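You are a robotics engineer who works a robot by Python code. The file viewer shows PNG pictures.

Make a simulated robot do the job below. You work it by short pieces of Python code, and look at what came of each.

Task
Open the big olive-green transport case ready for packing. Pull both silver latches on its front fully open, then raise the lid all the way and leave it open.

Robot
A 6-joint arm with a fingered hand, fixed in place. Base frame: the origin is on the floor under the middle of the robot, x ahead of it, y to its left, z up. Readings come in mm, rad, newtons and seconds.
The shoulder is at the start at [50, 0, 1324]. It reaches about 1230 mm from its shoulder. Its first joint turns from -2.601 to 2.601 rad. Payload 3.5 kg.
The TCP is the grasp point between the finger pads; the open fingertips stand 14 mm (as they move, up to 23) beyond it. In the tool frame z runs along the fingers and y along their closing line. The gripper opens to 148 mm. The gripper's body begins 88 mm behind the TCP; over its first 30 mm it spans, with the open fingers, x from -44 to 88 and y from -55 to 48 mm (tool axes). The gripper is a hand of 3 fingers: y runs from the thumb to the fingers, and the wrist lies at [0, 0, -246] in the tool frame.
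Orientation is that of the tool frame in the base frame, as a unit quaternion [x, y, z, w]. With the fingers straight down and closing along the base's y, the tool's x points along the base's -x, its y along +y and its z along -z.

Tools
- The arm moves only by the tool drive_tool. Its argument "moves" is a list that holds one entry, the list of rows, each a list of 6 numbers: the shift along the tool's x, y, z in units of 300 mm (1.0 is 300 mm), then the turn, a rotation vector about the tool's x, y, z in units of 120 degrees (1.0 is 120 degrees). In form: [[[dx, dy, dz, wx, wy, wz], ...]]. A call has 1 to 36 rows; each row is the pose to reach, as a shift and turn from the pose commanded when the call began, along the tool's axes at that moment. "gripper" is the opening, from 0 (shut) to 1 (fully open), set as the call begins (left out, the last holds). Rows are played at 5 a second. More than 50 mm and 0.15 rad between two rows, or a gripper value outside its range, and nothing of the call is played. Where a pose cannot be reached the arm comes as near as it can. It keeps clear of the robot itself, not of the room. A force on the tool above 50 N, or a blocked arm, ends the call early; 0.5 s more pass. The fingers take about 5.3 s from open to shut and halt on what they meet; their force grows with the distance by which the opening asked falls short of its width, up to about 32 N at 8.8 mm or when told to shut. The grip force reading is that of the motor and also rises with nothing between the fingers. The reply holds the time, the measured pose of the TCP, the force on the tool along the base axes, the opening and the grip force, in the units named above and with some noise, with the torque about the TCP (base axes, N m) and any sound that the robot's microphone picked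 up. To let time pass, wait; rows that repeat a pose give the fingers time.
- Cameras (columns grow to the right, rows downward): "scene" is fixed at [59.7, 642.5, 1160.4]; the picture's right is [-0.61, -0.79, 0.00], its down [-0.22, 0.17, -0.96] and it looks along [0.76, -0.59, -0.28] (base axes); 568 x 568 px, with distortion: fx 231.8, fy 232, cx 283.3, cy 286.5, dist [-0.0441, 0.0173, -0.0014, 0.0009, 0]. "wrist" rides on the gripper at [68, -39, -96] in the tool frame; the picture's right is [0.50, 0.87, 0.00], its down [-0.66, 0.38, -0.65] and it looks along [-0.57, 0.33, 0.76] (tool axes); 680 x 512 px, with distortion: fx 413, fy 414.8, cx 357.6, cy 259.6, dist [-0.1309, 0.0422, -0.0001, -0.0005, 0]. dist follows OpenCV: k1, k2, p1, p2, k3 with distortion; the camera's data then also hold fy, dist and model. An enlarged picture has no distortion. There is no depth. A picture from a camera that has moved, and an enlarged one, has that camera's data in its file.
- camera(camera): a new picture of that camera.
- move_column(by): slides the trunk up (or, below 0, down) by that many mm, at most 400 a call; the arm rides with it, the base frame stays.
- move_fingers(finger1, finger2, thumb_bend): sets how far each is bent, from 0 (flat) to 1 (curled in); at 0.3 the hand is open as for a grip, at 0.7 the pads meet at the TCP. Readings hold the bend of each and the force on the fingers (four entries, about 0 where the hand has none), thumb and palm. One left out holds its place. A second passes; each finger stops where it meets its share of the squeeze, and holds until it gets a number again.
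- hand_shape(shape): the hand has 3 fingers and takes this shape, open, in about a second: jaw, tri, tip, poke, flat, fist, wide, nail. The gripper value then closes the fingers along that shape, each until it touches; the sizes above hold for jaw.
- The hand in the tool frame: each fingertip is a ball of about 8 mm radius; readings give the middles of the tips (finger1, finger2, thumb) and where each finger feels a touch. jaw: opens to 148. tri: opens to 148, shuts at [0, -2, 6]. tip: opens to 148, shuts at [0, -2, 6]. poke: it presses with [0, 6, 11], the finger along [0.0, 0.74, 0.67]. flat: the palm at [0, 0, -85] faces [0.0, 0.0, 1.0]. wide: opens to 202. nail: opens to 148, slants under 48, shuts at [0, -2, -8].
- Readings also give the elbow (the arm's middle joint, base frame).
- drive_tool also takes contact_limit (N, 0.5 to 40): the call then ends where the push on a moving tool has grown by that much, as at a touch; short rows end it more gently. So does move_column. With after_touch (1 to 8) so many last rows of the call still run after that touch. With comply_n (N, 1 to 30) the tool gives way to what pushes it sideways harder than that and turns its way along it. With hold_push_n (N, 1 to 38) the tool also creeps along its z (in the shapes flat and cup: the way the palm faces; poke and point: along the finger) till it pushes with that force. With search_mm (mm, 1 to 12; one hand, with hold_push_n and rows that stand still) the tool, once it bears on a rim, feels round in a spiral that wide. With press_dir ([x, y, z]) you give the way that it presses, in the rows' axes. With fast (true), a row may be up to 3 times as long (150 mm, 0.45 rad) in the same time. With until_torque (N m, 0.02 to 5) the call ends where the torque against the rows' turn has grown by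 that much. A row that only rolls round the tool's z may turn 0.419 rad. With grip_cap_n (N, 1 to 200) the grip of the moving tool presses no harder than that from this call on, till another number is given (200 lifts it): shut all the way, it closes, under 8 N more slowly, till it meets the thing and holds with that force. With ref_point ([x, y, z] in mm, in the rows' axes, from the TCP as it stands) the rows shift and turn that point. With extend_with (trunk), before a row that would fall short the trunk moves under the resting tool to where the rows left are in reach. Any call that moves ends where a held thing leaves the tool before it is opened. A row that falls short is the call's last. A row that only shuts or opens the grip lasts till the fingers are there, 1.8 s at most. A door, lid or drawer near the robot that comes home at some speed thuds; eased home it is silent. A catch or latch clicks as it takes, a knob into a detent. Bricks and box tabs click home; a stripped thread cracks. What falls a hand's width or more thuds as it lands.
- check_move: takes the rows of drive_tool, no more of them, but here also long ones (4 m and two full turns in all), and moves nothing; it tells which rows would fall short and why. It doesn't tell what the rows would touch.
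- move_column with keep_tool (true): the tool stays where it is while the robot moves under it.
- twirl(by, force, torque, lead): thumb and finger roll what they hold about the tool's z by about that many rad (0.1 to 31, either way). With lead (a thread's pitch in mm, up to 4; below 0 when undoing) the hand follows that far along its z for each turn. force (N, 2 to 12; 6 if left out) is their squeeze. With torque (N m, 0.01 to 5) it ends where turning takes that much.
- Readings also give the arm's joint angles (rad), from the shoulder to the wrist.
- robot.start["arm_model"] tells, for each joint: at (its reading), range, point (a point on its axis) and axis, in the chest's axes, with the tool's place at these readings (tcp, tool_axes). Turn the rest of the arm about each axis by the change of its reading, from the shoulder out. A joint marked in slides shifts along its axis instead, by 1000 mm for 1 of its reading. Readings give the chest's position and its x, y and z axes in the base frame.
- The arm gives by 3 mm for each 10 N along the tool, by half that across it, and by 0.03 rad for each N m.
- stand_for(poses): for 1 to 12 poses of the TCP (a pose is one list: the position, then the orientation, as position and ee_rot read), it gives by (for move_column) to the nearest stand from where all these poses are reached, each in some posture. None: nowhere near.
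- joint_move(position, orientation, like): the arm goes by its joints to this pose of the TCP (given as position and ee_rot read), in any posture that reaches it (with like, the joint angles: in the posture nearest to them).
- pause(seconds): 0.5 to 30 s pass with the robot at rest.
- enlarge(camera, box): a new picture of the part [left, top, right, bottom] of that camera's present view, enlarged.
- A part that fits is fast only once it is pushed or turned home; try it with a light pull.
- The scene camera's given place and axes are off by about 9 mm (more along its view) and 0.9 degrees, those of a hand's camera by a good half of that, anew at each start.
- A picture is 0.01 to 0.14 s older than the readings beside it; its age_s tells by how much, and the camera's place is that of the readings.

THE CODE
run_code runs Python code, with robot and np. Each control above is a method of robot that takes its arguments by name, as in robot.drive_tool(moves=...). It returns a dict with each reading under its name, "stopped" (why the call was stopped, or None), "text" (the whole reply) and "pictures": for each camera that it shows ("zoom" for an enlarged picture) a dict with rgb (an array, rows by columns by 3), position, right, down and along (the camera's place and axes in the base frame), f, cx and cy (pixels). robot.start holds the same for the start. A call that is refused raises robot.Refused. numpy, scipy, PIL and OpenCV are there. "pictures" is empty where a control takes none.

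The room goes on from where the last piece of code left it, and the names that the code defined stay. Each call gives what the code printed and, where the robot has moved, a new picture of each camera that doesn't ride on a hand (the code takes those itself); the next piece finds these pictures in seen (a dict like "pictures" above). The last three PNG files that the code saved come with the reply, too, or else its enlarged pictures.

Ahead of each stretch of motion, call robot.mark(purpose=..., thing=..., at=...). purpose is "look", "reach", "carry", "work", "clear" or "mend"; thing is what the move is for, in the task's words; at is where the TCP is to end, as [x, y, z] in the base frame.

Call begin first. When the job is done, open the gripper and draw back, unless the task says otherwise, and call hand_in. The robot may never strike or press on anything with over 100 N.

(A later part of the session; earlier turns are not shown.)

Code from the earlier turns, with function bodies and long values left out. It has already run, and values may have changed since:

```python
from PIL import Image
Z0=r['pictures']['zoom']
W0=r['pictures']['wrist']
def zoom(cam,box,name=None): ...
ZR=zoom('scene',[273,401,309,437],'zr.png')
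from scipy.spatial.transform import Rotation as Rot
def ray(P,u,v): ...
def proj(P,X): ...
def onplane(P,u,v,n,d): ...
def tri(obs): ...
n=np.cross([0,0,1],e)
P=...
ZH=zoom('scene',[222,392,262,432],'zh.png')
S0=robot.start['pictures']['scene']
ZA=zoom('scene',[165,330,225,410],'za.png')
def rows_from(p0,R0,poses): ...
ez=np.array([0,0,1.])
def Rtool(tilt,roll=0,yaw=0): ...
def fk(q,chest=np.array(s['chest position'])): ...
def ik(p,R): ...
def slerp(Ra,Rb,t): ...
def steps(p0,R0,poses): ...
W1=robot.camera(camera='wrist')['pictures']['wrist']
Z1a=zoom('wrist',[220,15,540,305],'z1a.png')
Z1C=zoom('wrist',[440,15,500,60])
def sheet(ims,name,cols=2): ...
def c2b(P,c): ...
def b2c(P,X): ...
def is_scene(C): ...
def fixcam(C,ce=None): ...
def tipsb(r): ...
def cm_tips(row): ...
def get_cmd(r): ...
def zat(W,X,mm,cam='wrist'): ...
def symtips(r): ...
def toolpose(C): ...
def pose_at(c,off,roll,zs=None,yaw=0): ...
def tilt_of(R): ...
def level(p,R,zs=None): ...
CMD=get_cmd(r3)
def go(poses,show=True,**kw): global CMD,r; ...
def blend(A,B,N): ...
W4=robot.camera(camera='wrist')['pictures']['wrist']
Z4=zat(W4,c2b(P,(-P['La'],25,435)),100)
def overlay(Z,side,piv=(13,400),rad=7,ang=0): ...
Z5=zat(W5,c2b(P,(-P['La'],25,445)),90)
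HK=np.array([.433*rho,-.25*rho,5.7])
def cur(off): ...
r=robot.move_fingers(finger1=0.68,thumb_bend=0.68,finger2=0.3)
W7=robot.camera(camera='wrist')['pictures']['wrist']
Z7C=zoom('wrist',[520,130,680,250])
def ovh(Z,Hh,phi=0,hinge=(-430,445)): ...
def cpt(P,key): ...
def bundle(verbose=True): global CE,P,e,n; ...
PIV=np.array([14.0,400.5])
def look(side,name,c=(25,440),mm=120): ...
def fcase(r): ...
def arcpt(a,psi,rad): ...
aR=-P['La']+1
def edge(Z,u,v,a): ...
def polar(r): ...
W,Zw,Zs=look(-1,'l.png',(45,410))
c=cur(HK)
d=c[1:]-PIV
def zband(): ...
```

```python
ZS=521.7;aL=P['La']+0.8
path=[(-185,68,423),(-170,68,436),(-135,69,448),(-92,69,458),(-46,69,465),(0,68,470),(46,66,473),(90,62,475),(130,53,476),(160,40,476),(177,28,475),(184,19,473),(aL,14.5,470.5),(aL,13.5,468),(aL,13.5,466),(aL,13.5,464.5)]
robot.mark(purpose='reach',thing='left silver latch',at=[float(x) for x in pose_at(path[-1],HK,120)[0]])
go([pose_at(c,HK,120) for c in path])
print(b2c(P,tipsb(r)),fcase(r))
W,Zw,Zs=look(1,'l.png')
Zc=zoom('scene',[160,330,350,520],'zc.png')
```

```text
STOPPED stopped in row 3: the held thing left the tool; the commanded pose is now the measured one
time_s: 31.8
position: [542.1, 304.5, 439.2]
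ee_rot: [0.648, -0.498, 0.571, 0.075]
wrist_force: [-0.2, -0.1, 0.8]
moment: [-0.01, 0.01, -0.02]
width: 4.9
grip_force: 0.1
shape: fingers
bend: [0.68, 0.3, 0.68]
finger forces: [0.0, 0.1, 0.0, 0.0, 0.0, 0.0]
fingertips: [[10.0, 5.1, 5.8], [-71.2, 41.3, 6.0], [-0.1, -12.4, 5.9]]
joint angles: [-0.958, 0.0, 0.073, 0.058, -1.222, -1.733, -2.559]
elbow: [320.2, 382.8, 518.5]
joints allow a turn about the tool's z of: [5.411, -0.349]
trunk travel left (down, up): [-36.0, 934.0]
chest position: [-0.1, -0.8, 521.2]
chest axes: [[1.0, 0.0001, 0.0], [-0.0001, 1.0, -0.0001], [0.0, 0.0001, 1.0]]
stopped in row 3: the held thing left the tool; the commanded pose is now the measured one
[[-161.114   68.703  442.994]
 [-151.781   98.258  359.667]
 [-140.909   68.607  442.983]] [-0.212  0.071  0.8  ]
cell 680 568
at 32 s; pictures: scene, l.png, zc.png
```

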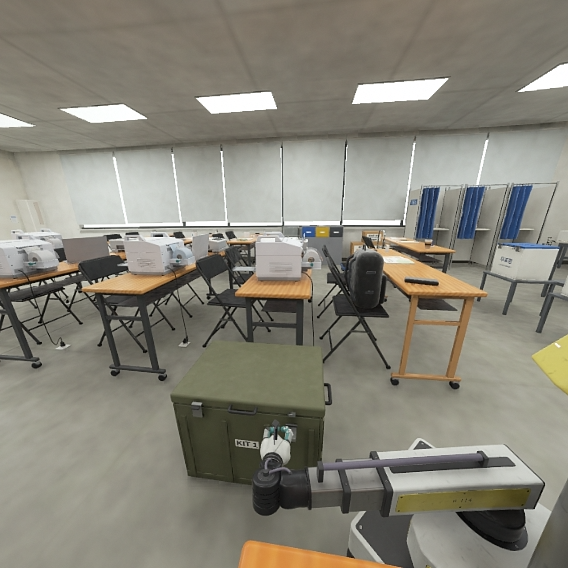

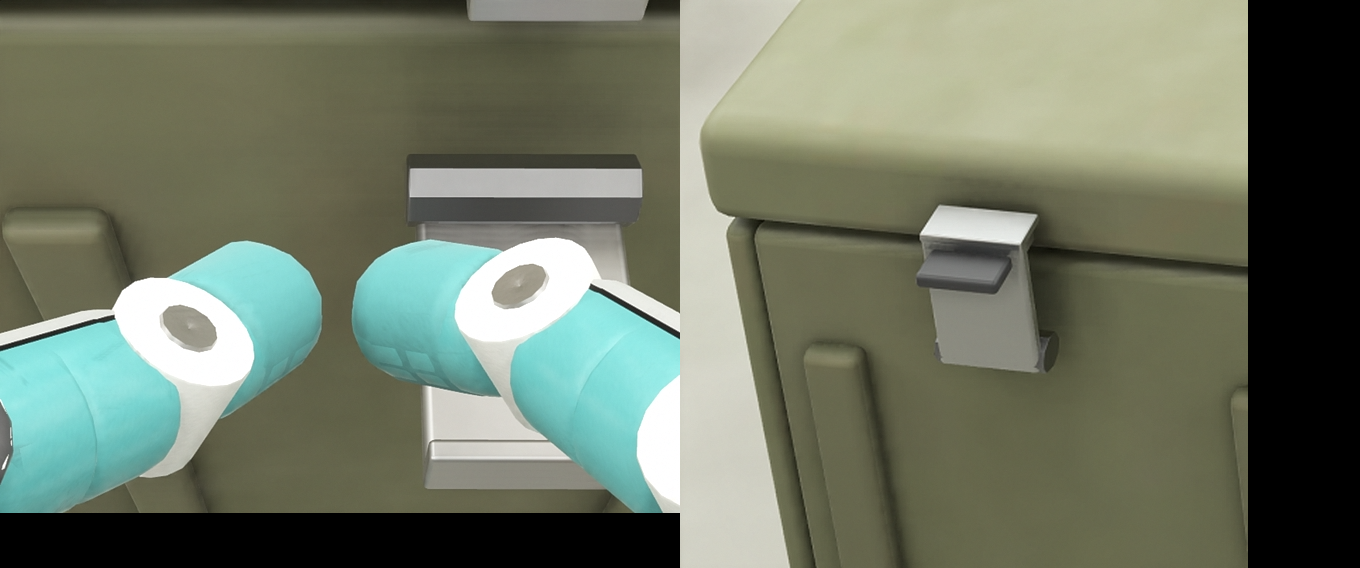

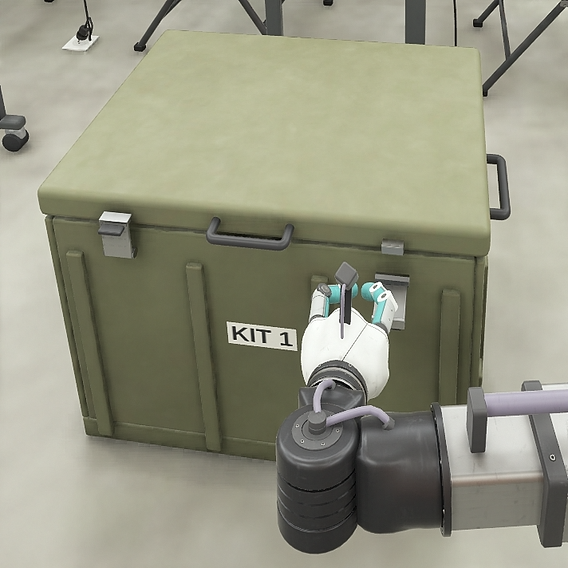

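```python
print(cur(HK),ik(*CMD)[2])
robot.mark(purpose='reach',thing='left silver latch',at=[float(x) for x in pose_at(path[-1],HK,120)[0]])
go([pose_at(c,HK,120) for c in [(-128,69,450),(-90,69,458)]+path[4:]])
print(b2c(P,tipsb(r)),fcase(r))
W,Zw,Zs=look(1,'l.png')
sheet([overlay(Zw,1,PIV),overlay(Zs,1,PIV)],'l.png')
```

```text
[-152.408   68.699  442.214] 521.4392707258305
time_s: 35.1
position: [820.3, 504.4, 462.4]
ee_rot: [0.626, -0.481, 0.609, 0.08]
wrist_force: [0.8, 0.8, 6.5]
moment: [-0.04, -0.04, -0.03]
width: 5.3
grip_force: 2.8
shape: fingers
bend: [0.68, 0.3, 0.68]
finger forces: [2.2, 0.1, 0.0, 0.1, 3.5, 0.0]
fingertips: [[9.9, 4.6, 5.4], [-71.2, 41.3, 6.0], [-0.1, -12.4, 5.9]]
touch: [[5.7, 8.1, 11.2], -, [-5.4, -8.7, 7.8]]
joint angles: [-0.841, 0.0, 0.239, 0.225, -1.323, -1.625, -2.604]
elbow: [585.9, 599.3, 523.5]
joints allow a turn about the tool's z of: [5.585, -0.349]
trunk travel left (down, up): [-36.0, 934.0]
chest position: [-0.3, -0.9, 521.3]
chest axes: [[1.0, 0.0, 0.0004], [0.0, 1.0, 0.0001], [-0.0004, -0.0001, 1.0]]
[[177.48   14.337 467.146]
 [186.322  35.534 381.14 ]
 [197.203  13.896 466.885]] [1.131 0.001 6.5  ]
cell 680 568
cell 680 568
at 35 s; pictures: scene, l.png
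```

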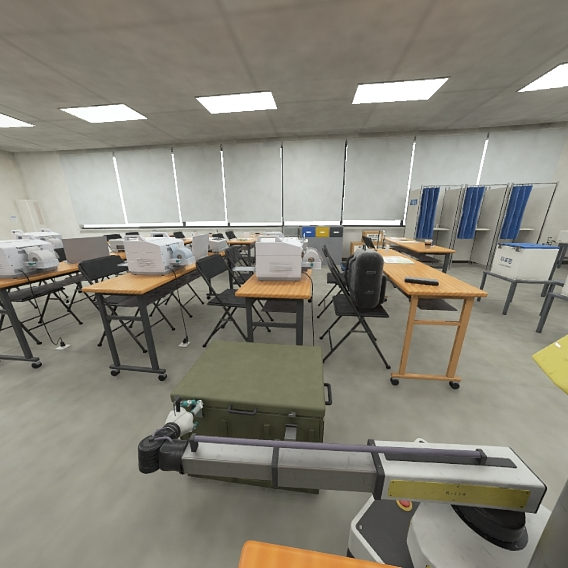

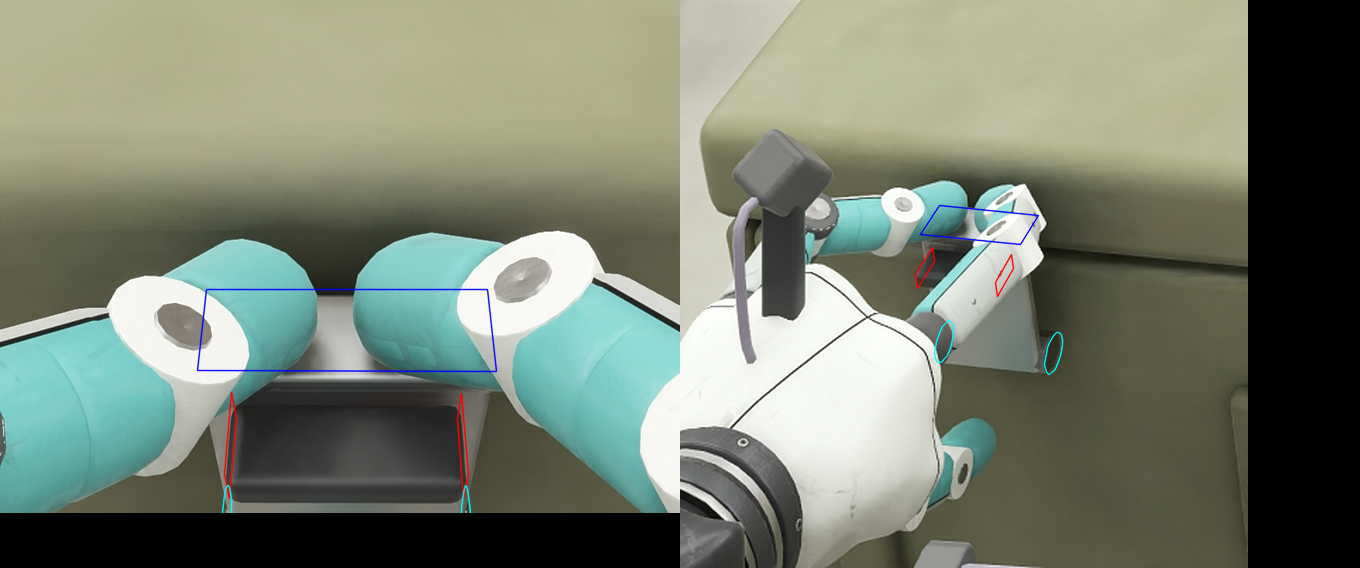

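```python
robot.mark(purpose='work',thing='left silver latch',at=[float(x) for x in arcpt(aL,80,62)[0]])
go([arcpt(aL,p,q) for p,q in [(0,62),(2,60.5),(6,60.7),(11,61.5),(17,63),(23,64.3),(29,65.2),(35,65.6),(41,65.6),(47,65.6),(53,65.4),(59,65),(64,64.5),(68,64)]])
print(polar(r),fcase(r))
W,Zw,Zs=look(1,'l1.png',(45,420))
if not r['stopped'] and np.linalg.norm(fcase(r))>2 and np.linalg.norm(fcase(r))<20:
    go([arcpt(aL,p,q) for p,q in [(71,63.5),(74,63),(77,62.3),(80,61.5),(83,60.7),(86,60),(89,59.3)]],contact_limit=6)
    print(polar(r),fcase(r))
    W,Zw,Zs=look(1,'l2.png',(45,410))
```

```text
STOPPED stopped in row 11: the held thing left the tool; the commanded pose is now the measured one
time_s: 38.3
position: [782.7, 543.2, 437.2]
ee_rot: [0.649, -0.5, 0.569, 0.077]
wrist_force: [-0.1, 0.8, 0.9]
moment: [-0.01, -0.01, -0.02]
width: 15.2
grip_force: 0.6
shape: fingers
bend: [0.6, 0.3, 0.68]
finger forces: [0.0, 0.1, 0.1, 0.1, 1.2, 0.0]
fingertips: [[25.8, 3.5, 8.5], [-71.2, 41.3, 6.0], [0.0, -10.3, 6.1]]
touch: [-, -, [-3.3, -9.8, 11.6]]
joint angles: [-0.894, 0.0, 0.241, 0.227, -1.222, -1.677, -2.581]
elbow: [558.4, 628.1, 521.7]
joints allow a turn about the tool's z of: [5.585, -0.349]
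trunk travel left (down, up): [-36.0, 934.0]
chest position: [0.0, -0.8, 521.2]
chest axes: [[1.0, -0.0012, 0.0], [0.0012, 1.0, -0.0002], [0.0, 0.0002, 1.0]]
stopped in row 11: the held thing left the tool; the commanded pose is now the measured one
[[40.975 70.44 ]
 [53.655 66.559]] [0.494 0.637 0.9  ]
cell 680 568
at 38 s; pictures: scene, l1.png
```

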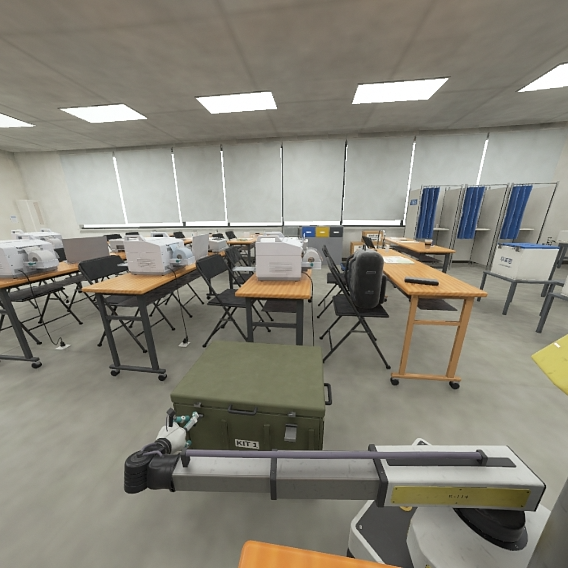

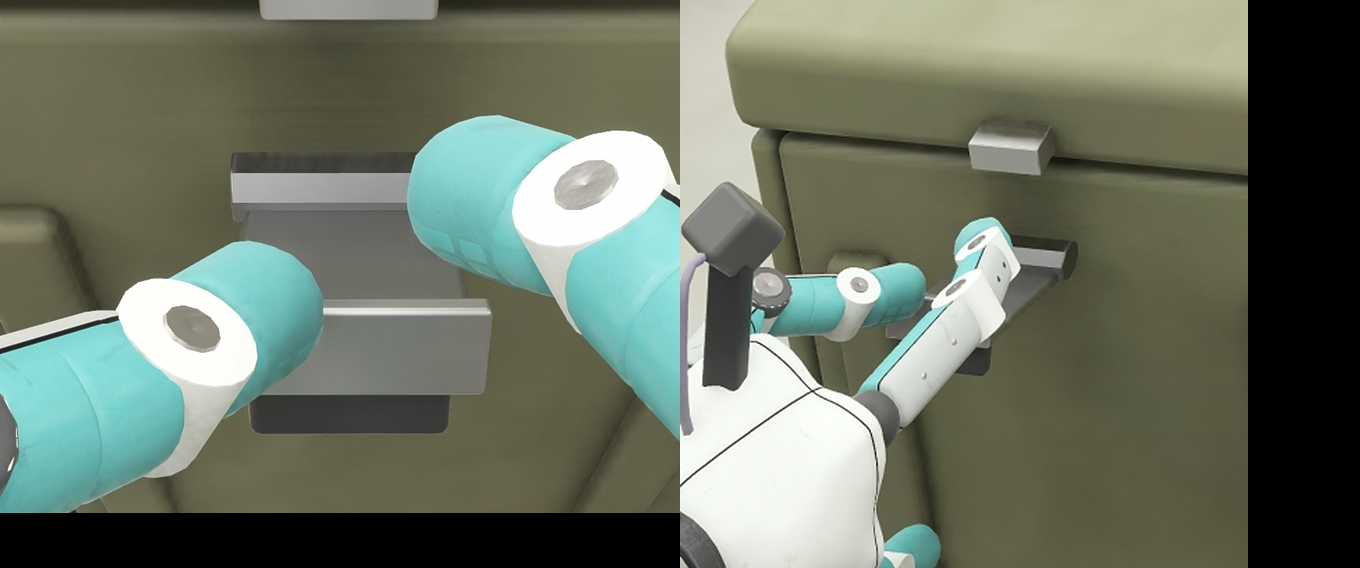

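```python
c=cur(HK);d=c[1:]-PIV;print(c,np.degrees(np.arctan2(*d)),np.hypot(*d),ik(*CMD)[2])
robot.mark(purpose='work',thing='left silver latch',at=[float(x) for x in arcpt(aL,78,56.5)[0]])
go([arcpt(aL-1,p,q) for p,q in [(50,65),(48.5,61.5),(50.5,58)]+[(p,56.5) for p in range(54,94,3)]],contact_limit=7)
print(polar(r),fcase(r))
W,Zw,Zs=look(1,'l.png',(45,410))
sheet([overlay(Zw,1,PIV,ang=92),overlay(Zs,1,PIV,ang=92)],'l.png')
```

```text
[187.303  68.438 441.415] 53.072153988867306 68.0996651740197 521.6045193038257
STOPPED stopped in row 14: the force on the tool changed by as much as was asked; the commanded pose now lies on the row's line, as far along as the tool got
time_s: 41.7
position: [780.9, 543.7, 411.9]
ee_rot: [0.675, -0.52, 0.519, 0.069]
wrist_force: [1.5, 0.0, 8.0]
moment: [-0.04, -0.05, 0.04]
width: 4.1
grip_force: 4.1
shape: fingers
bend: [0.68, 0.3, 0.68]
finger forces: [4.4, 0.0, 0.1, 0.0, 3.4, 0.1]
fingertips: [[10.3, 5.5, 5.6], [-71.2, 41.3, 6.0], [0.3, -9.1, 5.0]]
touch: [[4.8, 8.4, 8.2], -, [-5.0, -6.6, 7.9]]
joint angles: [-0.881, 0.0, 0.239, 0.227, -1.1, -1.66, -2.571]
elbow: [564.1, 624.2, 521.8]
joints allow a turn about the tool's z of: [5.585, -0.349]
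trunk travel left (down, up): [-37.0, 933.0]
chest position: [-0.3, 0.7, 521.6]
chest axes: [[1.0, -0.0001, 0.0005], [0.0001, 1.0, 0.0002], [-0.0005, -0.0002, 1.0]]
stopped in row 14: the force on the tool changed by as much as was asked; the commanded pose now lies on the row's line, as far along as the tool got
[[75.361 56.854]
 [76.534 57.696]] [ 1.061 -1.06   8.   ]
cell 680 568
cell 680 568
at 42 s; pictures: scene, l.png
```

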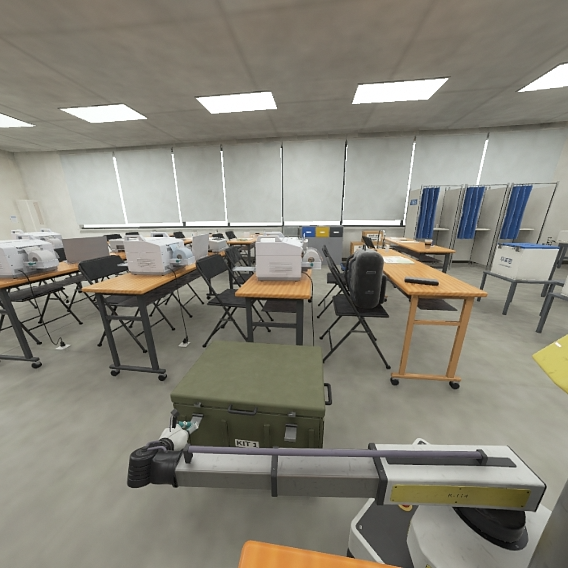

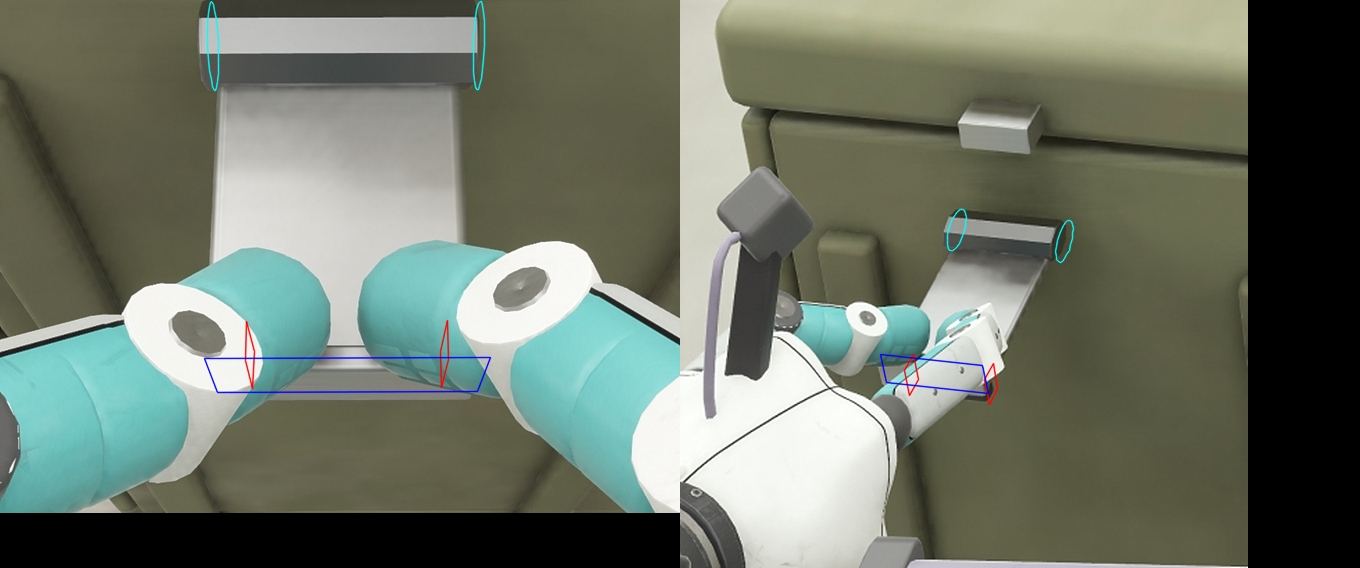

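```python
def onb(Z,u,v,b): return b2c(P,onplane(fixcam(Z),u,v,n,c2b(P,(0,b,0))@n))
print('seam',onb(ZH,20,228,2.7),onb(ZH,550,282,2.7),onb(Z7C,100,372,2.7),onb(Z4,100,146,2.7),onb(Z5,100,160,2.7),onb(ZR,100,198,2.7))
# silhouettes of the lid's back edge in the (b,z) plane
for nm,Z,u,v in [('ZA',ZA,500,75),('Z0',Z0,300,38),('Z1a',Z1a,300,112),('Z1C',Z1C,150,218)]:
    print(nm,[b2c(P,onplane(fixcam(Z),u,v,ez,z)) for z in (465,475)])
print('right side',[b2c(P,onplane(fixcam(Z7C),518,106,ez,z)) for z in (462,468,474)])
pp,RR=toolpose(W7)
for nm,u,v in [('dip',290,243),('pip',171,278)]:
    for off in (9,11):
        X=onplane(fixcam(W7),u,v,RR[:,0],pp@RR[:,0]+off);print(nm,RR.T@(X-pp))
pp,RR=toolpose(W4)
for nm,u,v in [('dip',201,209),('pip',66,263)]:
    X=onplane(fixcam(W4),u,v,RR[:,0],pp@RR[:,0]+10);print(nm,RR.T@(X-pp))
pp,RR=toolpose(W0)
for nm,u,v in [('dip',62,152),('pip',32,265)]:
    X=onplane(fixcam(W0),u,v,RR[:,0],pp@RR[:,0]+10);print(nm,RR.T@(X-pp))
Zb=zoom('scene',[190,325,340,375],'zb.png')
print('table behind',[b2c(P,onplane(fixcam(S0),u,v,ez,715)) for u,v in [(235,294),(311,294)]])
```

```text
seam [ 85.234   2.7   438.951] [-68.187   2.7   438.079] [-273.48     2.7    437.258] [-145.154    2.7    439.428] [-148.936    2.7    438.66 ] [-137.32     2.7    439.269]
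ZA [array([ 239.847, -443.706,  465.   ]), array([ 232.811, -427.569,  475.   ])]
Z0 [array([  37.984, -441.492,  465.   ]), array([  33.86 , -425.387,  475.   ])]
Z1a [array([ -38.643, -438.358,  465.   ]), array([ -40.832, -430.907,  475.   ])]
Z1C [array([-263.39 , -437.698,  465.   ]), array([-262.834, -430.255,  475.   ])]
right side [array([-317.753,  -15.775,  462.   ]), array([-310.468,   -7.638,  468.   ]), array([-303.184,    0.5  ,  474.   ])]
dip [  9.    -23.222 -14.366]
dip [ 11.    -23.751 -16.955]
pip [  9.    -44.581 -38.947]
pip [ 11.    -44.424 -40.746]
dip [ 10.    -45.491 -17.344]
pip [ 10.    -61.026 -45.356]
dip [ 10.    -76.273 -18.52 ]
pip [ 10.    -65.015 -48.224]
table behind [array([ 197.067, -549.67 ,  715.   ]), array([-241.713, -591.519,  715.   ])]
at 42 s; pictures: zb.png
```

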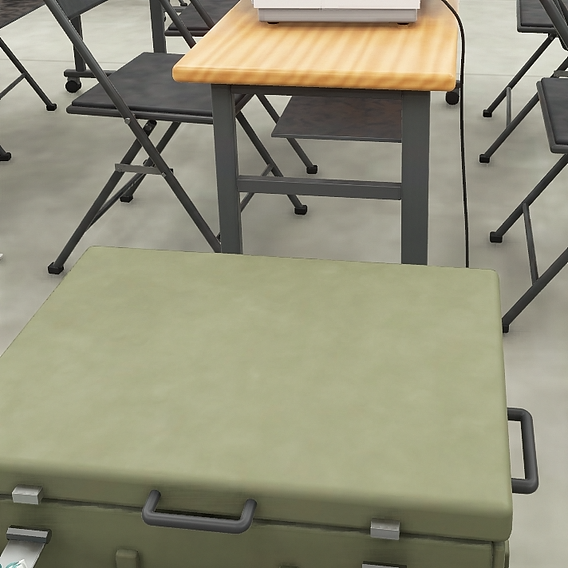

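```python
X,err=tri([(fixcam(Zb),238,184),(fixcam(Z1a),166,31)]);print(b2c(P,X),err)
for z in (690,715,740): print(z,[b2c(P,onplane(fixcam(Zb),u,v,ez,z)) for u,v in [(173,68),(456,77)]])
c=b2c(P,X)
print(onb(Zb,232,87,c[1]),onb(Zb,241,250,c[1]))
# legs: intersect the vertical plane seen from each camera
def vline(Z,u,v):
    o,d=ray(fixcam(Z),u,v);return b2c(P,o)[:2],(b2c(P,o+d)-b2c(P,o))[:2]
for A,B in [((Zb,230,240),(Z1a,228,125)),((Zb,414,250),(Z1a,403,60))]:
    (o1,d1),(o2,d2)=vline(*A),vline(*B);t=np.linalg.solve(np.stack([d1,-d2],1),o2-o1);print('leg',o1+d1*t[0])
print('near table',tri([(fixcam(S0),243,540),(fixcam(W0),367,82)]))
Image.fromarray(W1['rgb'][:200,150:520]).resize((1110,600),Image.LANCZOS).save('w1c.png')
```

```text
[ 129.222 -645.553  478.111] [1.4, 1.4]
690 [array([ 228.452, -638.535,  690.   ]), array([-239.251, -638.386,  690.   ])]
715 [array([ 203.017, -568.401,  715.   ]), array([-239.714, -568.26 ,  715.   ])]
740 [array([ 177.581, -498.267,  740.   ]), array([-240.177, -498.134,  740.   ])]
[ 131.415 -645.553  657.186] [ 132.023 -645.553  348.855]
leg [ 159.747 -674.447]
leg [-193.819 -302.214]
near table (array([246.955, 587.652, 709.78 ]), [1.4, 1.4])
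at 42 s; pictures: w1c.png
```

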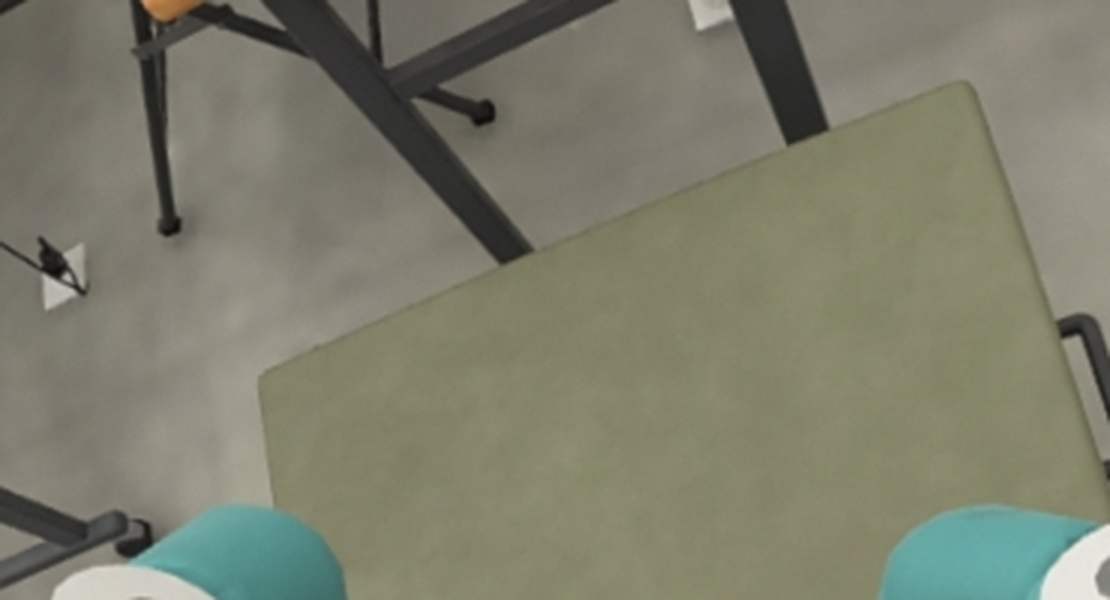

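```python
BARC=(0.5,P['hb'],P['hz'])
robot.mark(purpose='clear',thing='left silver latch',at=[float(x) for x in CMD[0]+[0,0,120]])
r=robot.move_fingers(finger1=0.62,thumb_bend=0.62);print(r['stopped'],r['finger forces'],r['fingertips'])
def column(by,show=True,**kw):
    global r,CMD,ZS
    r=robot.move_column(by=float(by),**kw)
    if r['stopped']: CMD=get_cmd(r);ZS=float(np.mean(zband()));print('STOPPED',r['stopped'],ZS)
    else: CMD=(CMD[0]+[0,0,by],CMD[1]);ZS+=by
    if show: print(r['text'])
    return r
robot.mark(purpose='reach',thing='lid handle',at=[float(x) for x in pose_at(BARC,(0,-5,-8.5),180,642)[0]])
column(120)
CMD0=CMD;CMD=get_cmd(r);print(CMD[0]-CMD0[0],ik(*CMD)[2],zband(),ZS)
```

```text
None [0.1, 0.0, 0.0, 0.1, 0.0, 0.0] [[20.4, 12.0, 6.7], [-71.2, 41.3, 6.0], [0.3, -22.6, 6.6]]
time_s: 44.5
position: [780.7, 543.2, 529.7]
ee_rot: [0.676, -0.521, 0.516, 0.068]
wrist_force: [0.1, -0.1, -0.2]
moment: [0.0, -0.02, 0.0]
width: 24.5
grip_force: 0.0
shape: fingers
bend: [0.62, 0.3, 0.62]
finger forces: [0.0, 0.0, 0.1, 0.1, 0.1, 0.0]
fingertips: [[20.4, 12.0, 6.7], [-71.2, 41.3, 6.0], [0.3, -22.6, 6.6]]
joint angles: [-0.881, 0.0, 0.239, 0.227, -1.094, -1.66, -2.573]
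elbow: [562.9, 620.1, 640.8]
trunk travel left (down, up): [-157.0, 813.0]
chest position: [0.5, -0.0, 642.7]
chest axes: [[1.0, 0.0, 0.0], [0.0, 1.0, -0.0002], [0.0, 0.0002, 1.0]]
[-0.392  0.374  0.22 ] 641.937985337798 [np.float64(638.000485337798), np.float64(645.500485337798)] 641.7
at 45 s; pictures: scene
```

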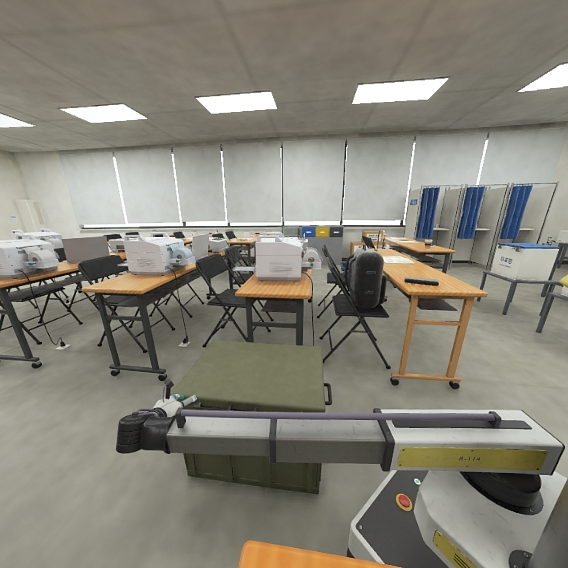

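```python
pre=pose_at(BARC,(0,-5.7,27),180);fin=pose_at(BARC,(0,-5,-8.5),180);print(tilt_of(pre[1]),tilt_of(fin[1]),b2c(P,pre[0]),b2c(P,fin[0]))
robot.mark(purpose='reach',thing='lid handle',at=[float(x) for x in fin[0]])
go(blend(CMD,pre,15),gripper=0.205)
print(b2c(P,tipsb(r)))
Hh=dict(a=P['ha'],b0=P['lb'],b=P['hb'],z=P['hz'],r=6);HG=np.array([-433.,438.])
def barpos(phi,dr=0):
    v=np.array([P['hb'],P['hz']])-HG;t=np.radians(phi);v=v*(1+dr/np.linalg.norm(v))
    return HG+[v[0]*np.cos(t)-v[1]*np.sin(t),v[0]*np.sin(t)+v[1]*np.cos(t)]
def lookh(phi,name='h.png',mm=220):
    global W,Zw,Zs
    W=robot.camera(camera='wrist')['pictures']['wrist']
    Zs=zat(S0,c2b(P,(0,*barpos(phi))),mm,'scene');Zw=zoom('wrist',[155,110,555,410])
    sheet([ovh(Zw,Hh,phi,HG),ovh(Zs,Hh,phi,HG)],name)
lookh(0)
pp,RR=toolpose(W);print(RR.T@(c2b(P,BARC)-pp))
```

```text
43.648387802256224 52.089496187373946 [  0.5    55.951 471.903] [  0.5    31.202 447.613]
time_s: 47.9
position: [664.2, 397.4, 472.3]
ee_rot: [-0.352, 0.85, -0.362, 0.15]
wrist_force: [0.3, 0.2, 0.0]
moment: [-0.01, -0.02, 0.0]
width: 30.1
grip_force: 0.0
shape: jaw
bend: [0.62, 0.62, 0.62]
finger forces: [0.0, 0.0, 0.0, 0.0, 0.1, 0.0]
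fingertips: [[20.4, 12.0, 6.7], [-19.7, 12.0, 5.9], [0.3, -22.6, 6.6]]
joint angles: [-0.819, 0.0, 0.145, 0.133, -0.805, -1.597, -1.548]
elbow: [468.6, 451.0, 644.6]
joints allow a turn about the tool's z of: [4.538, -1.396]
trunk travel left (down, up): [-157.0, 813.0]
chest position: [0.5, -0.0, 642.3]
chest axes: [[1.0, 0.0, 0.0], [0.0, 1.0, -0.0002], [0.0, 0.0002, 1.0]]
[[-20.05   59.16  459.002]
 [ 20.05   59.764 459.562]
 [  0.063  35.272 484.022]]
cell 680 568
[ 0.901 -5.992 28.612]
at 48 s; pictures: scene, h.png
```

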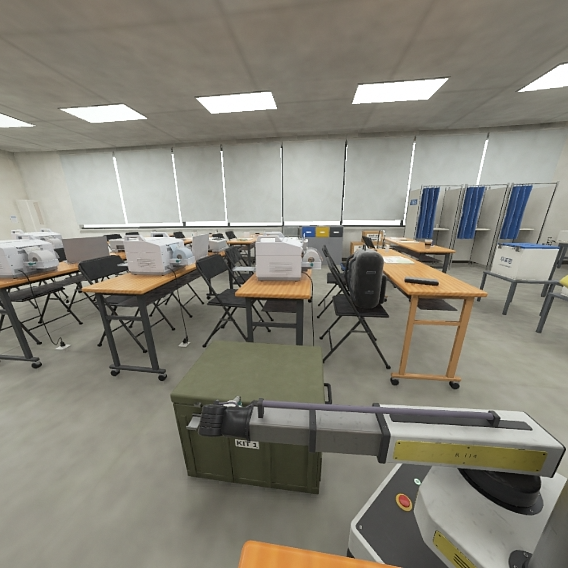

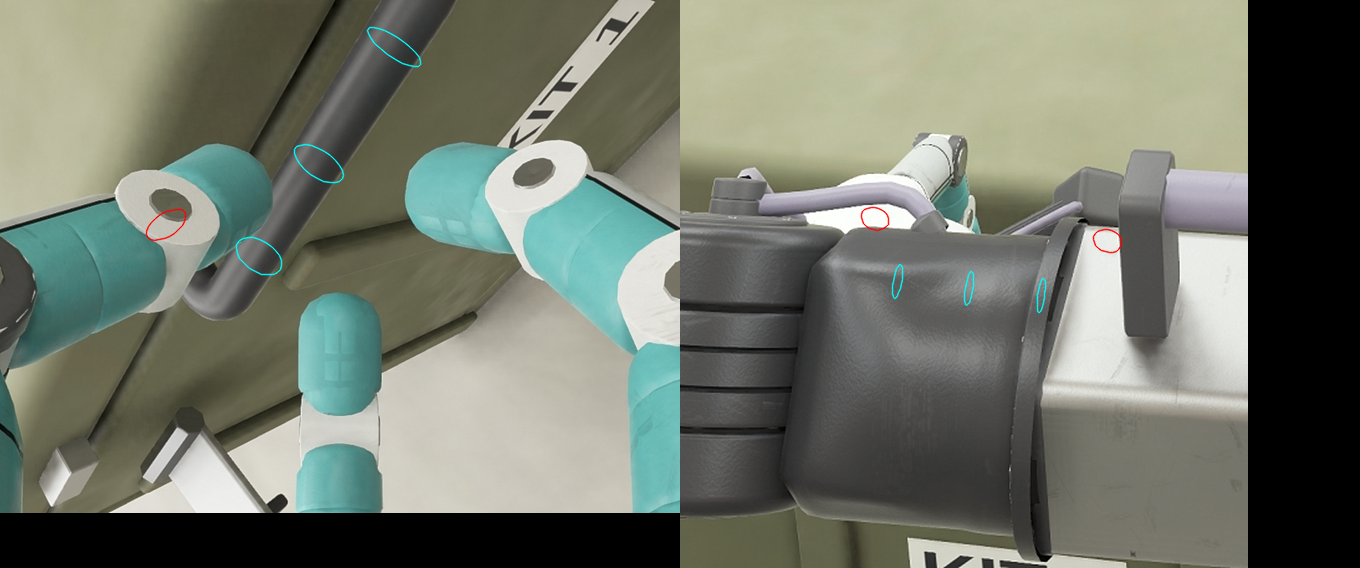

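```python
OFF=np.array([0,-5.0,-9.5])
robot.mark(purpose='reach',thing='lid handle',at=[float(x) for x in pose_at(BARC,OFF,180)[0]])
go([pose_at(BARC,(0,y,z),180) for y,z in [(-5.5,20),(-5.5,12),(-5.5,4),(-5.4,-3),(-5.2,-7.5),(-5,-9.5)]])
lookh(0,'h1.png')
if np.linalg.norm(fcase(r))<5 and not r['stopped']:
    go([CMD],gripper=0.05)
    lookh(0,'h2.png')
pp,RR=toolpose(W);print(RR.T@(c2b(P,BARC)-pp))
```

```text
time_s: 49.3
position: [682.1, 379.7, 445.4]
ee_rot: [-0.361, 0.875, -0.299, 0.123]
wrist_force: [-0.4, 0.5, 0.8]
moment: [0.02, -0.01, 0.01]
width: 29.8
grip_force: 0.1
shape: jaw
bend: [0.62, 0.62, 0.62]
finger forces: [0.0, 0.0, 0.0, 0.0, 0.4, 0.0]
fingertips: [[20.4, 12.0, 6.7], [-19.7, 12.0, 5.9], [0.3, -22.6, 6.6]]
touch: [-, -, [-0.8, -29.3, 11.0]]
joint angles: [-0.745, 0.0, 0.145, 0.131, -0.66, -1.55, -1.6]
elbow: [502.2, 416.6, 643.3]
joints allow a turn about the tool's z of: [4.538, -1.396]
trunk travel left (down, up): [-157.0, 813.0]
chest position: [0.5, -0.7, 640.6]
chest axes: [[1.0, 0.0, 0.0], [0.0, 1.0, -0.0002], [0.0, 0.0002, 1.0]]
cell 680 568
time_s: 50.8
position: [682.0, 378.6, 446.9]
ee_rot: [-0.36, 0.875, -0.299, 0.124]
wrist_force: [0.1, 0.1, 1.4]
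mean force: [0.66, -0.44, 0.1]
moment: [-0.02, 0.0, 0.0]
width: 7.4
grip_force: 0.0
shape: jaw
bend: [0.68, 0.69, 0.68]
finger forces: [0.0, 0.1, 0.1, 0.0, 0.8, 0.0]
fingertips: [[10.4, 5.1, 5.6], [-10.1, 4.9, 5.6], [0.0, -12.5, 5.9]]
touch: [-, -, [-0.6, -12.2, -6.2]]
joint angles: [-0.745, 0.0, 0.145, 0.131, -0.66, -1.548, -1.6]
elbow: [504.9, 416.5, 641.3]
joints allow a turn about the tool's z of: [4.538, -1.396]
trunk travel left (down, up): [-157.0, 813.0]
chest position: [0.5, -0.7, 640.7]
chest axes: [[1.0, -0.0002, 0.0], [0.0002, 1.0, -0.0001], [0.0, 0.0001, 1.0]]
cell 680 568
[ 0.239 -5.519 -8.392]
at 51 s; pictures: scene, h1.png, h2.png
```

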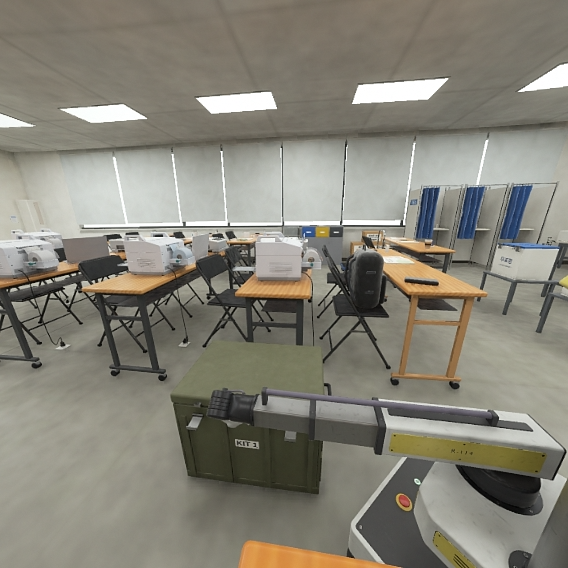

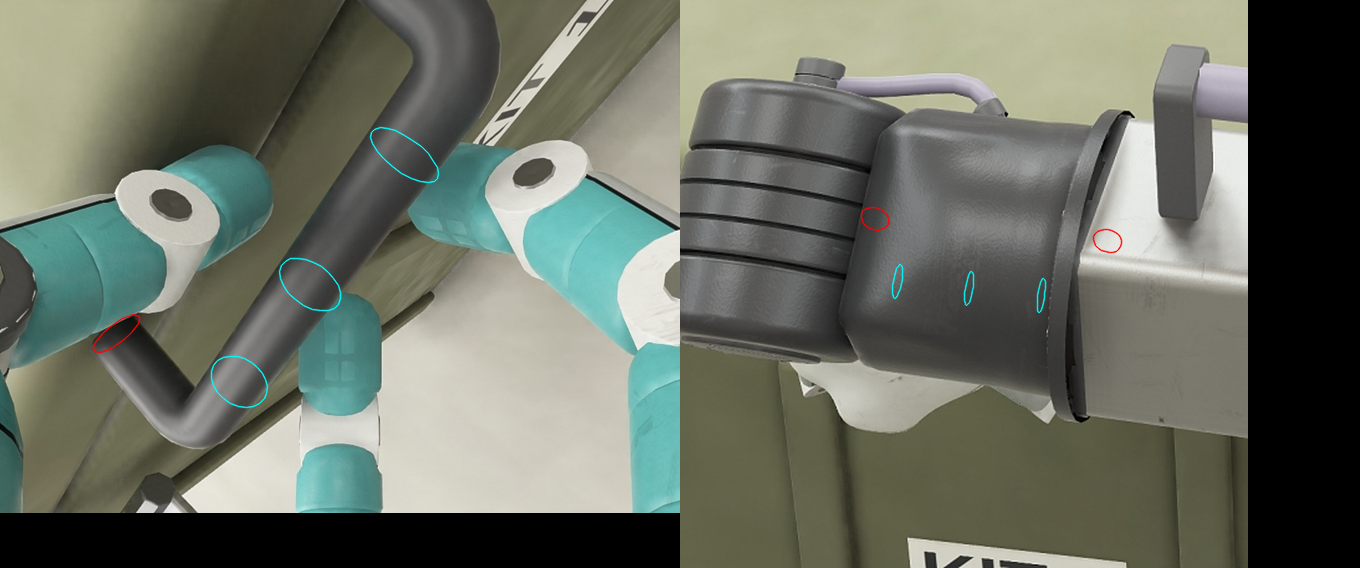

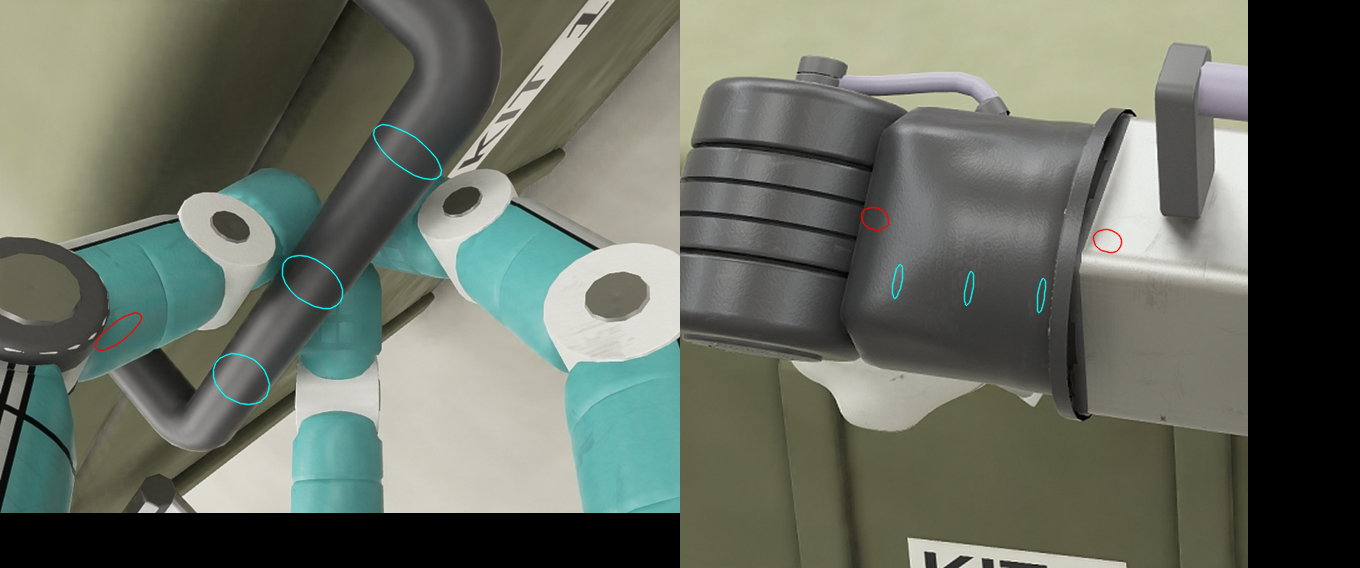

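```python
OFF=np.array([0,-5.3,-8.0])
RB=np.linalg.norm(barpos(0)-HG);A0=np.degrees(np.arctan2(*(barpos(0)-HG)[::-1]))
def state():
    c=cur(OFF);d=c[1:]-HG;ang=np.arctan2(d[1],d[0]);f=fcase(r)
    m=b2c(P,Rot.from_quat(r['ee_rot']).as_matrix()@OFF+r['position']);dm=m[1:]-HG
    print(f"t={r['time_s']} phi={np.degrees(ang)-A0:.1f} (meas {np.degrees(np.arctan2(dm[1],dm[0]))-A0:.1f}) dr={np.hypot(*d)-RB:.1f} (meas {np.hypot(*dm)-RB:.1f}) a={m[0]:.1f} tilt={tilt_of(CMD[1]):.1f} ZS={ZS:.1f} Fa={f[0]:.1f} Frad={f[1]*np.cos(ang)+f[2]*np.sin(ang):.1f} Ftan={-f[1]*np.sin(ang)+f[2]*np.cos(ang):.1f} w={r['width']} ff={r['finger forces']}\n   tips={r['fingertips']} touch={r.get('touch')} {r.get('sound','')}")
    return np.degrees(np.arctan2(dm[1],dm[0]))-A0,f[1]*np.cos(ang)+f[2]*np.sin(ang),-f[1]*np.sin(ang)+f[2]*np.cos(ang)
state()
robot.mark(purpose='work',thing='lid',at=[float(x) for x in CMD[0]+[0,0,64]])
column(64);ph,fr,ft=state();lookh(ph)
Zc=zoom('scene',[160,330,350,520],'zc.png')
```

```text
t=50.8 phi=-0.1 (meas -0.1) dr=-1.2 (meas -2.0) a=-0.4 tilt=52.4 ZS=641.7 Fa=0.2 Frad=-0.8 Ftan=0.1 w=7.4 ff=[0.0, 0.1, 0.1, 0.0, 0.8, 0.0]
   tips=[[10.4, 5.1, 5.6], [-10.1, 4.9, 5.6], [0.0, -12.5, 5.9]] touch=[None, None, [-0.6, -12.2, -6.2]] 
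time_s: 52.1
position: [683.3, 376.9, 510.1]
ee_rot: [-0.36, 0.875, -0.299, 0.123]
wrist_force: [2.6, -3.0, -5.2]
moment: [-0.01, -0.02, 0.03]
width: 7.6
grip_force: 0.0
shape: jaw
bend: [0.67, 0.67, 0.68]
finger forces: [2.5, 2.7, 0.1, 0.1, 4.4, 0.1]
fingertips: [[11.0, 7.0, 6.9], [-11.7, 7.3, 6.8], [-0.2, -14.7, 7.1]]
touch: [[10.2, 3.3, 4.1], [-10.9, 2.2, 4.2], [0.1, -8.8, 5.5]]
joint angles: [-0.744, 0.0, 0.145, 0.131, -0.658, -1.548, -1.602]
elbow: [503.3, 416.7, 701.8]
trunk travel left (down, up): [-221.0, 749.0]
chest position: [0.4, 0.3, 705.3]
chest axes: [[1.0, -0.0004, -0.0005], [0.0004, 1.0, -0.0003], [0.0005, 0.0003, 1.0]]
t=52.1 phi=7.7 (meas 7.7) dr=5.7 (meas 2.7) a=-0.6 tilt=52.4 ZS=705.7 Fa=-0.3 Frad=-4.8 Ftan=-4.4 w=7.6 ff=[2.5, 2.7, 0.1, 0.1, 4.4, 0.1]
   tips=[[11.0, 7.0, 6.9], [-11.7, 7.3, 6.8], [-0.2, -14.7, 7.1]] touch=[[10.2, 3.3, 4.1], [-10.9, 2.2, 4.2], [0.1, -8.8, 5.5]] 
cell 680 568
at 52 s; pictures: scene, h.png, zc.png
```

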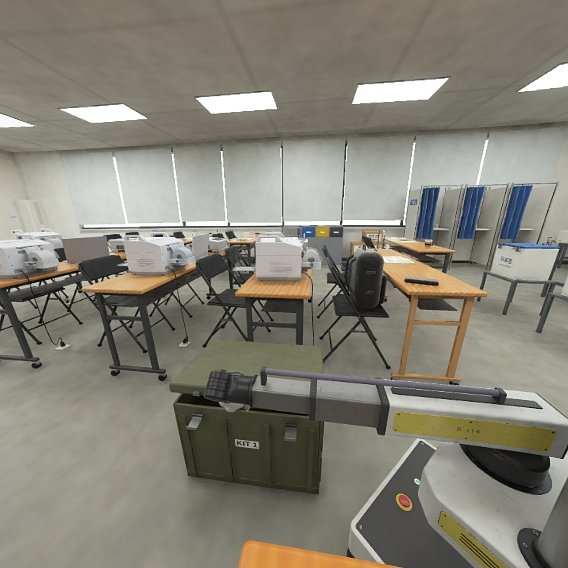

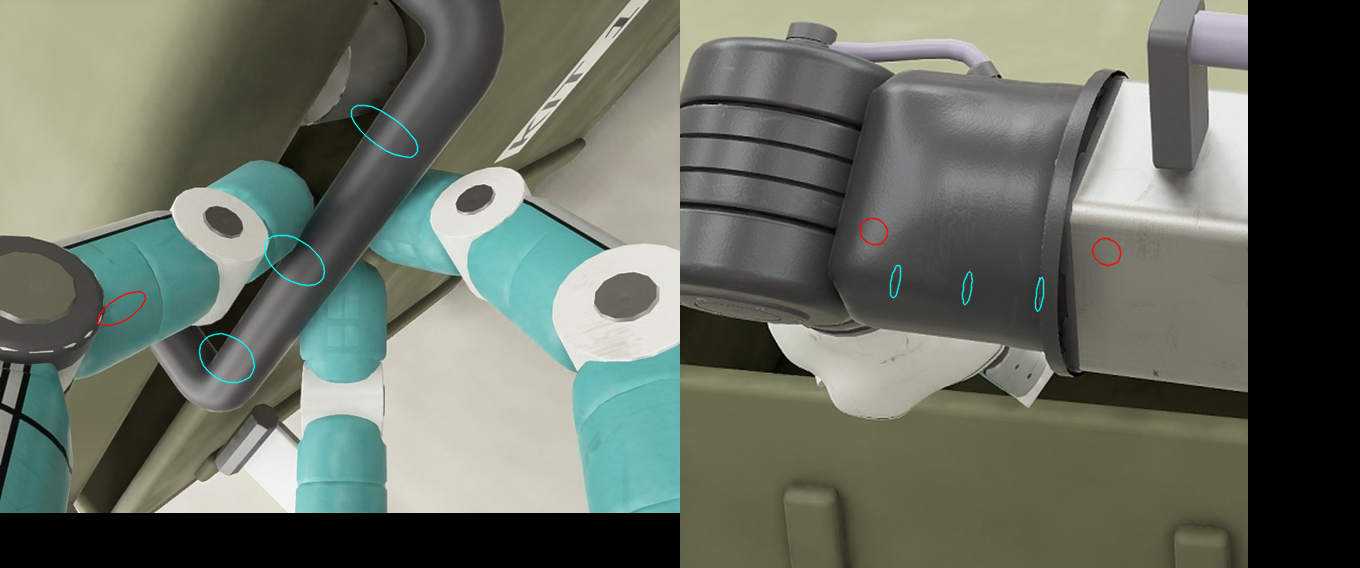

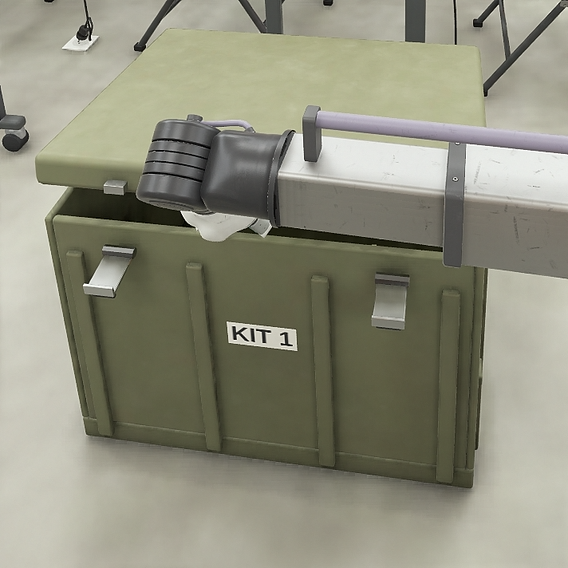

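```python
OFF=np.array([0,-3.5,-14.0])
def lidpose(phi,dr=0): return pose_at((0.5,*barpos(phi,dr)),OFF,180)
tg=lidpose(8.0,-2.5);print(tilt_of(tg[1]),b2c(P,tg[0])-b2c(P,CMD[0]))
robot.mark(purpose='work',thing='lid',at=[float(x) for x in tg[0]])
go(blend(CMD,tg,3),show=False);ph,fr,ft=state();lookh(ph)
```

```text
53.399516151257345 [  0.    -13.389  -2.606]
t=53.2 phi=8.0 (meas 8.1) dr=-2.5 (meas -0.6) a=-0.9 tilt=53.4 ZS=705.7 Fa=0.7 Frad=6.8 Ftan=-6.8 w=9.2 ff=[4.7, 4.9, 0.0, 0.0, 2.2, 0.1]
   tips=[[9.2, 7.2, 5.4], [-10.0, 8.1, 4.8], [-0.4, -8.4, 3.8]] touch=[[15.1, 4.1, -3.2], [-15.5, 6.4, -3.3], [0.6, -4.3, -2.4]] 
cell 680 568
at 53 s; pictures: scene, h.png
```

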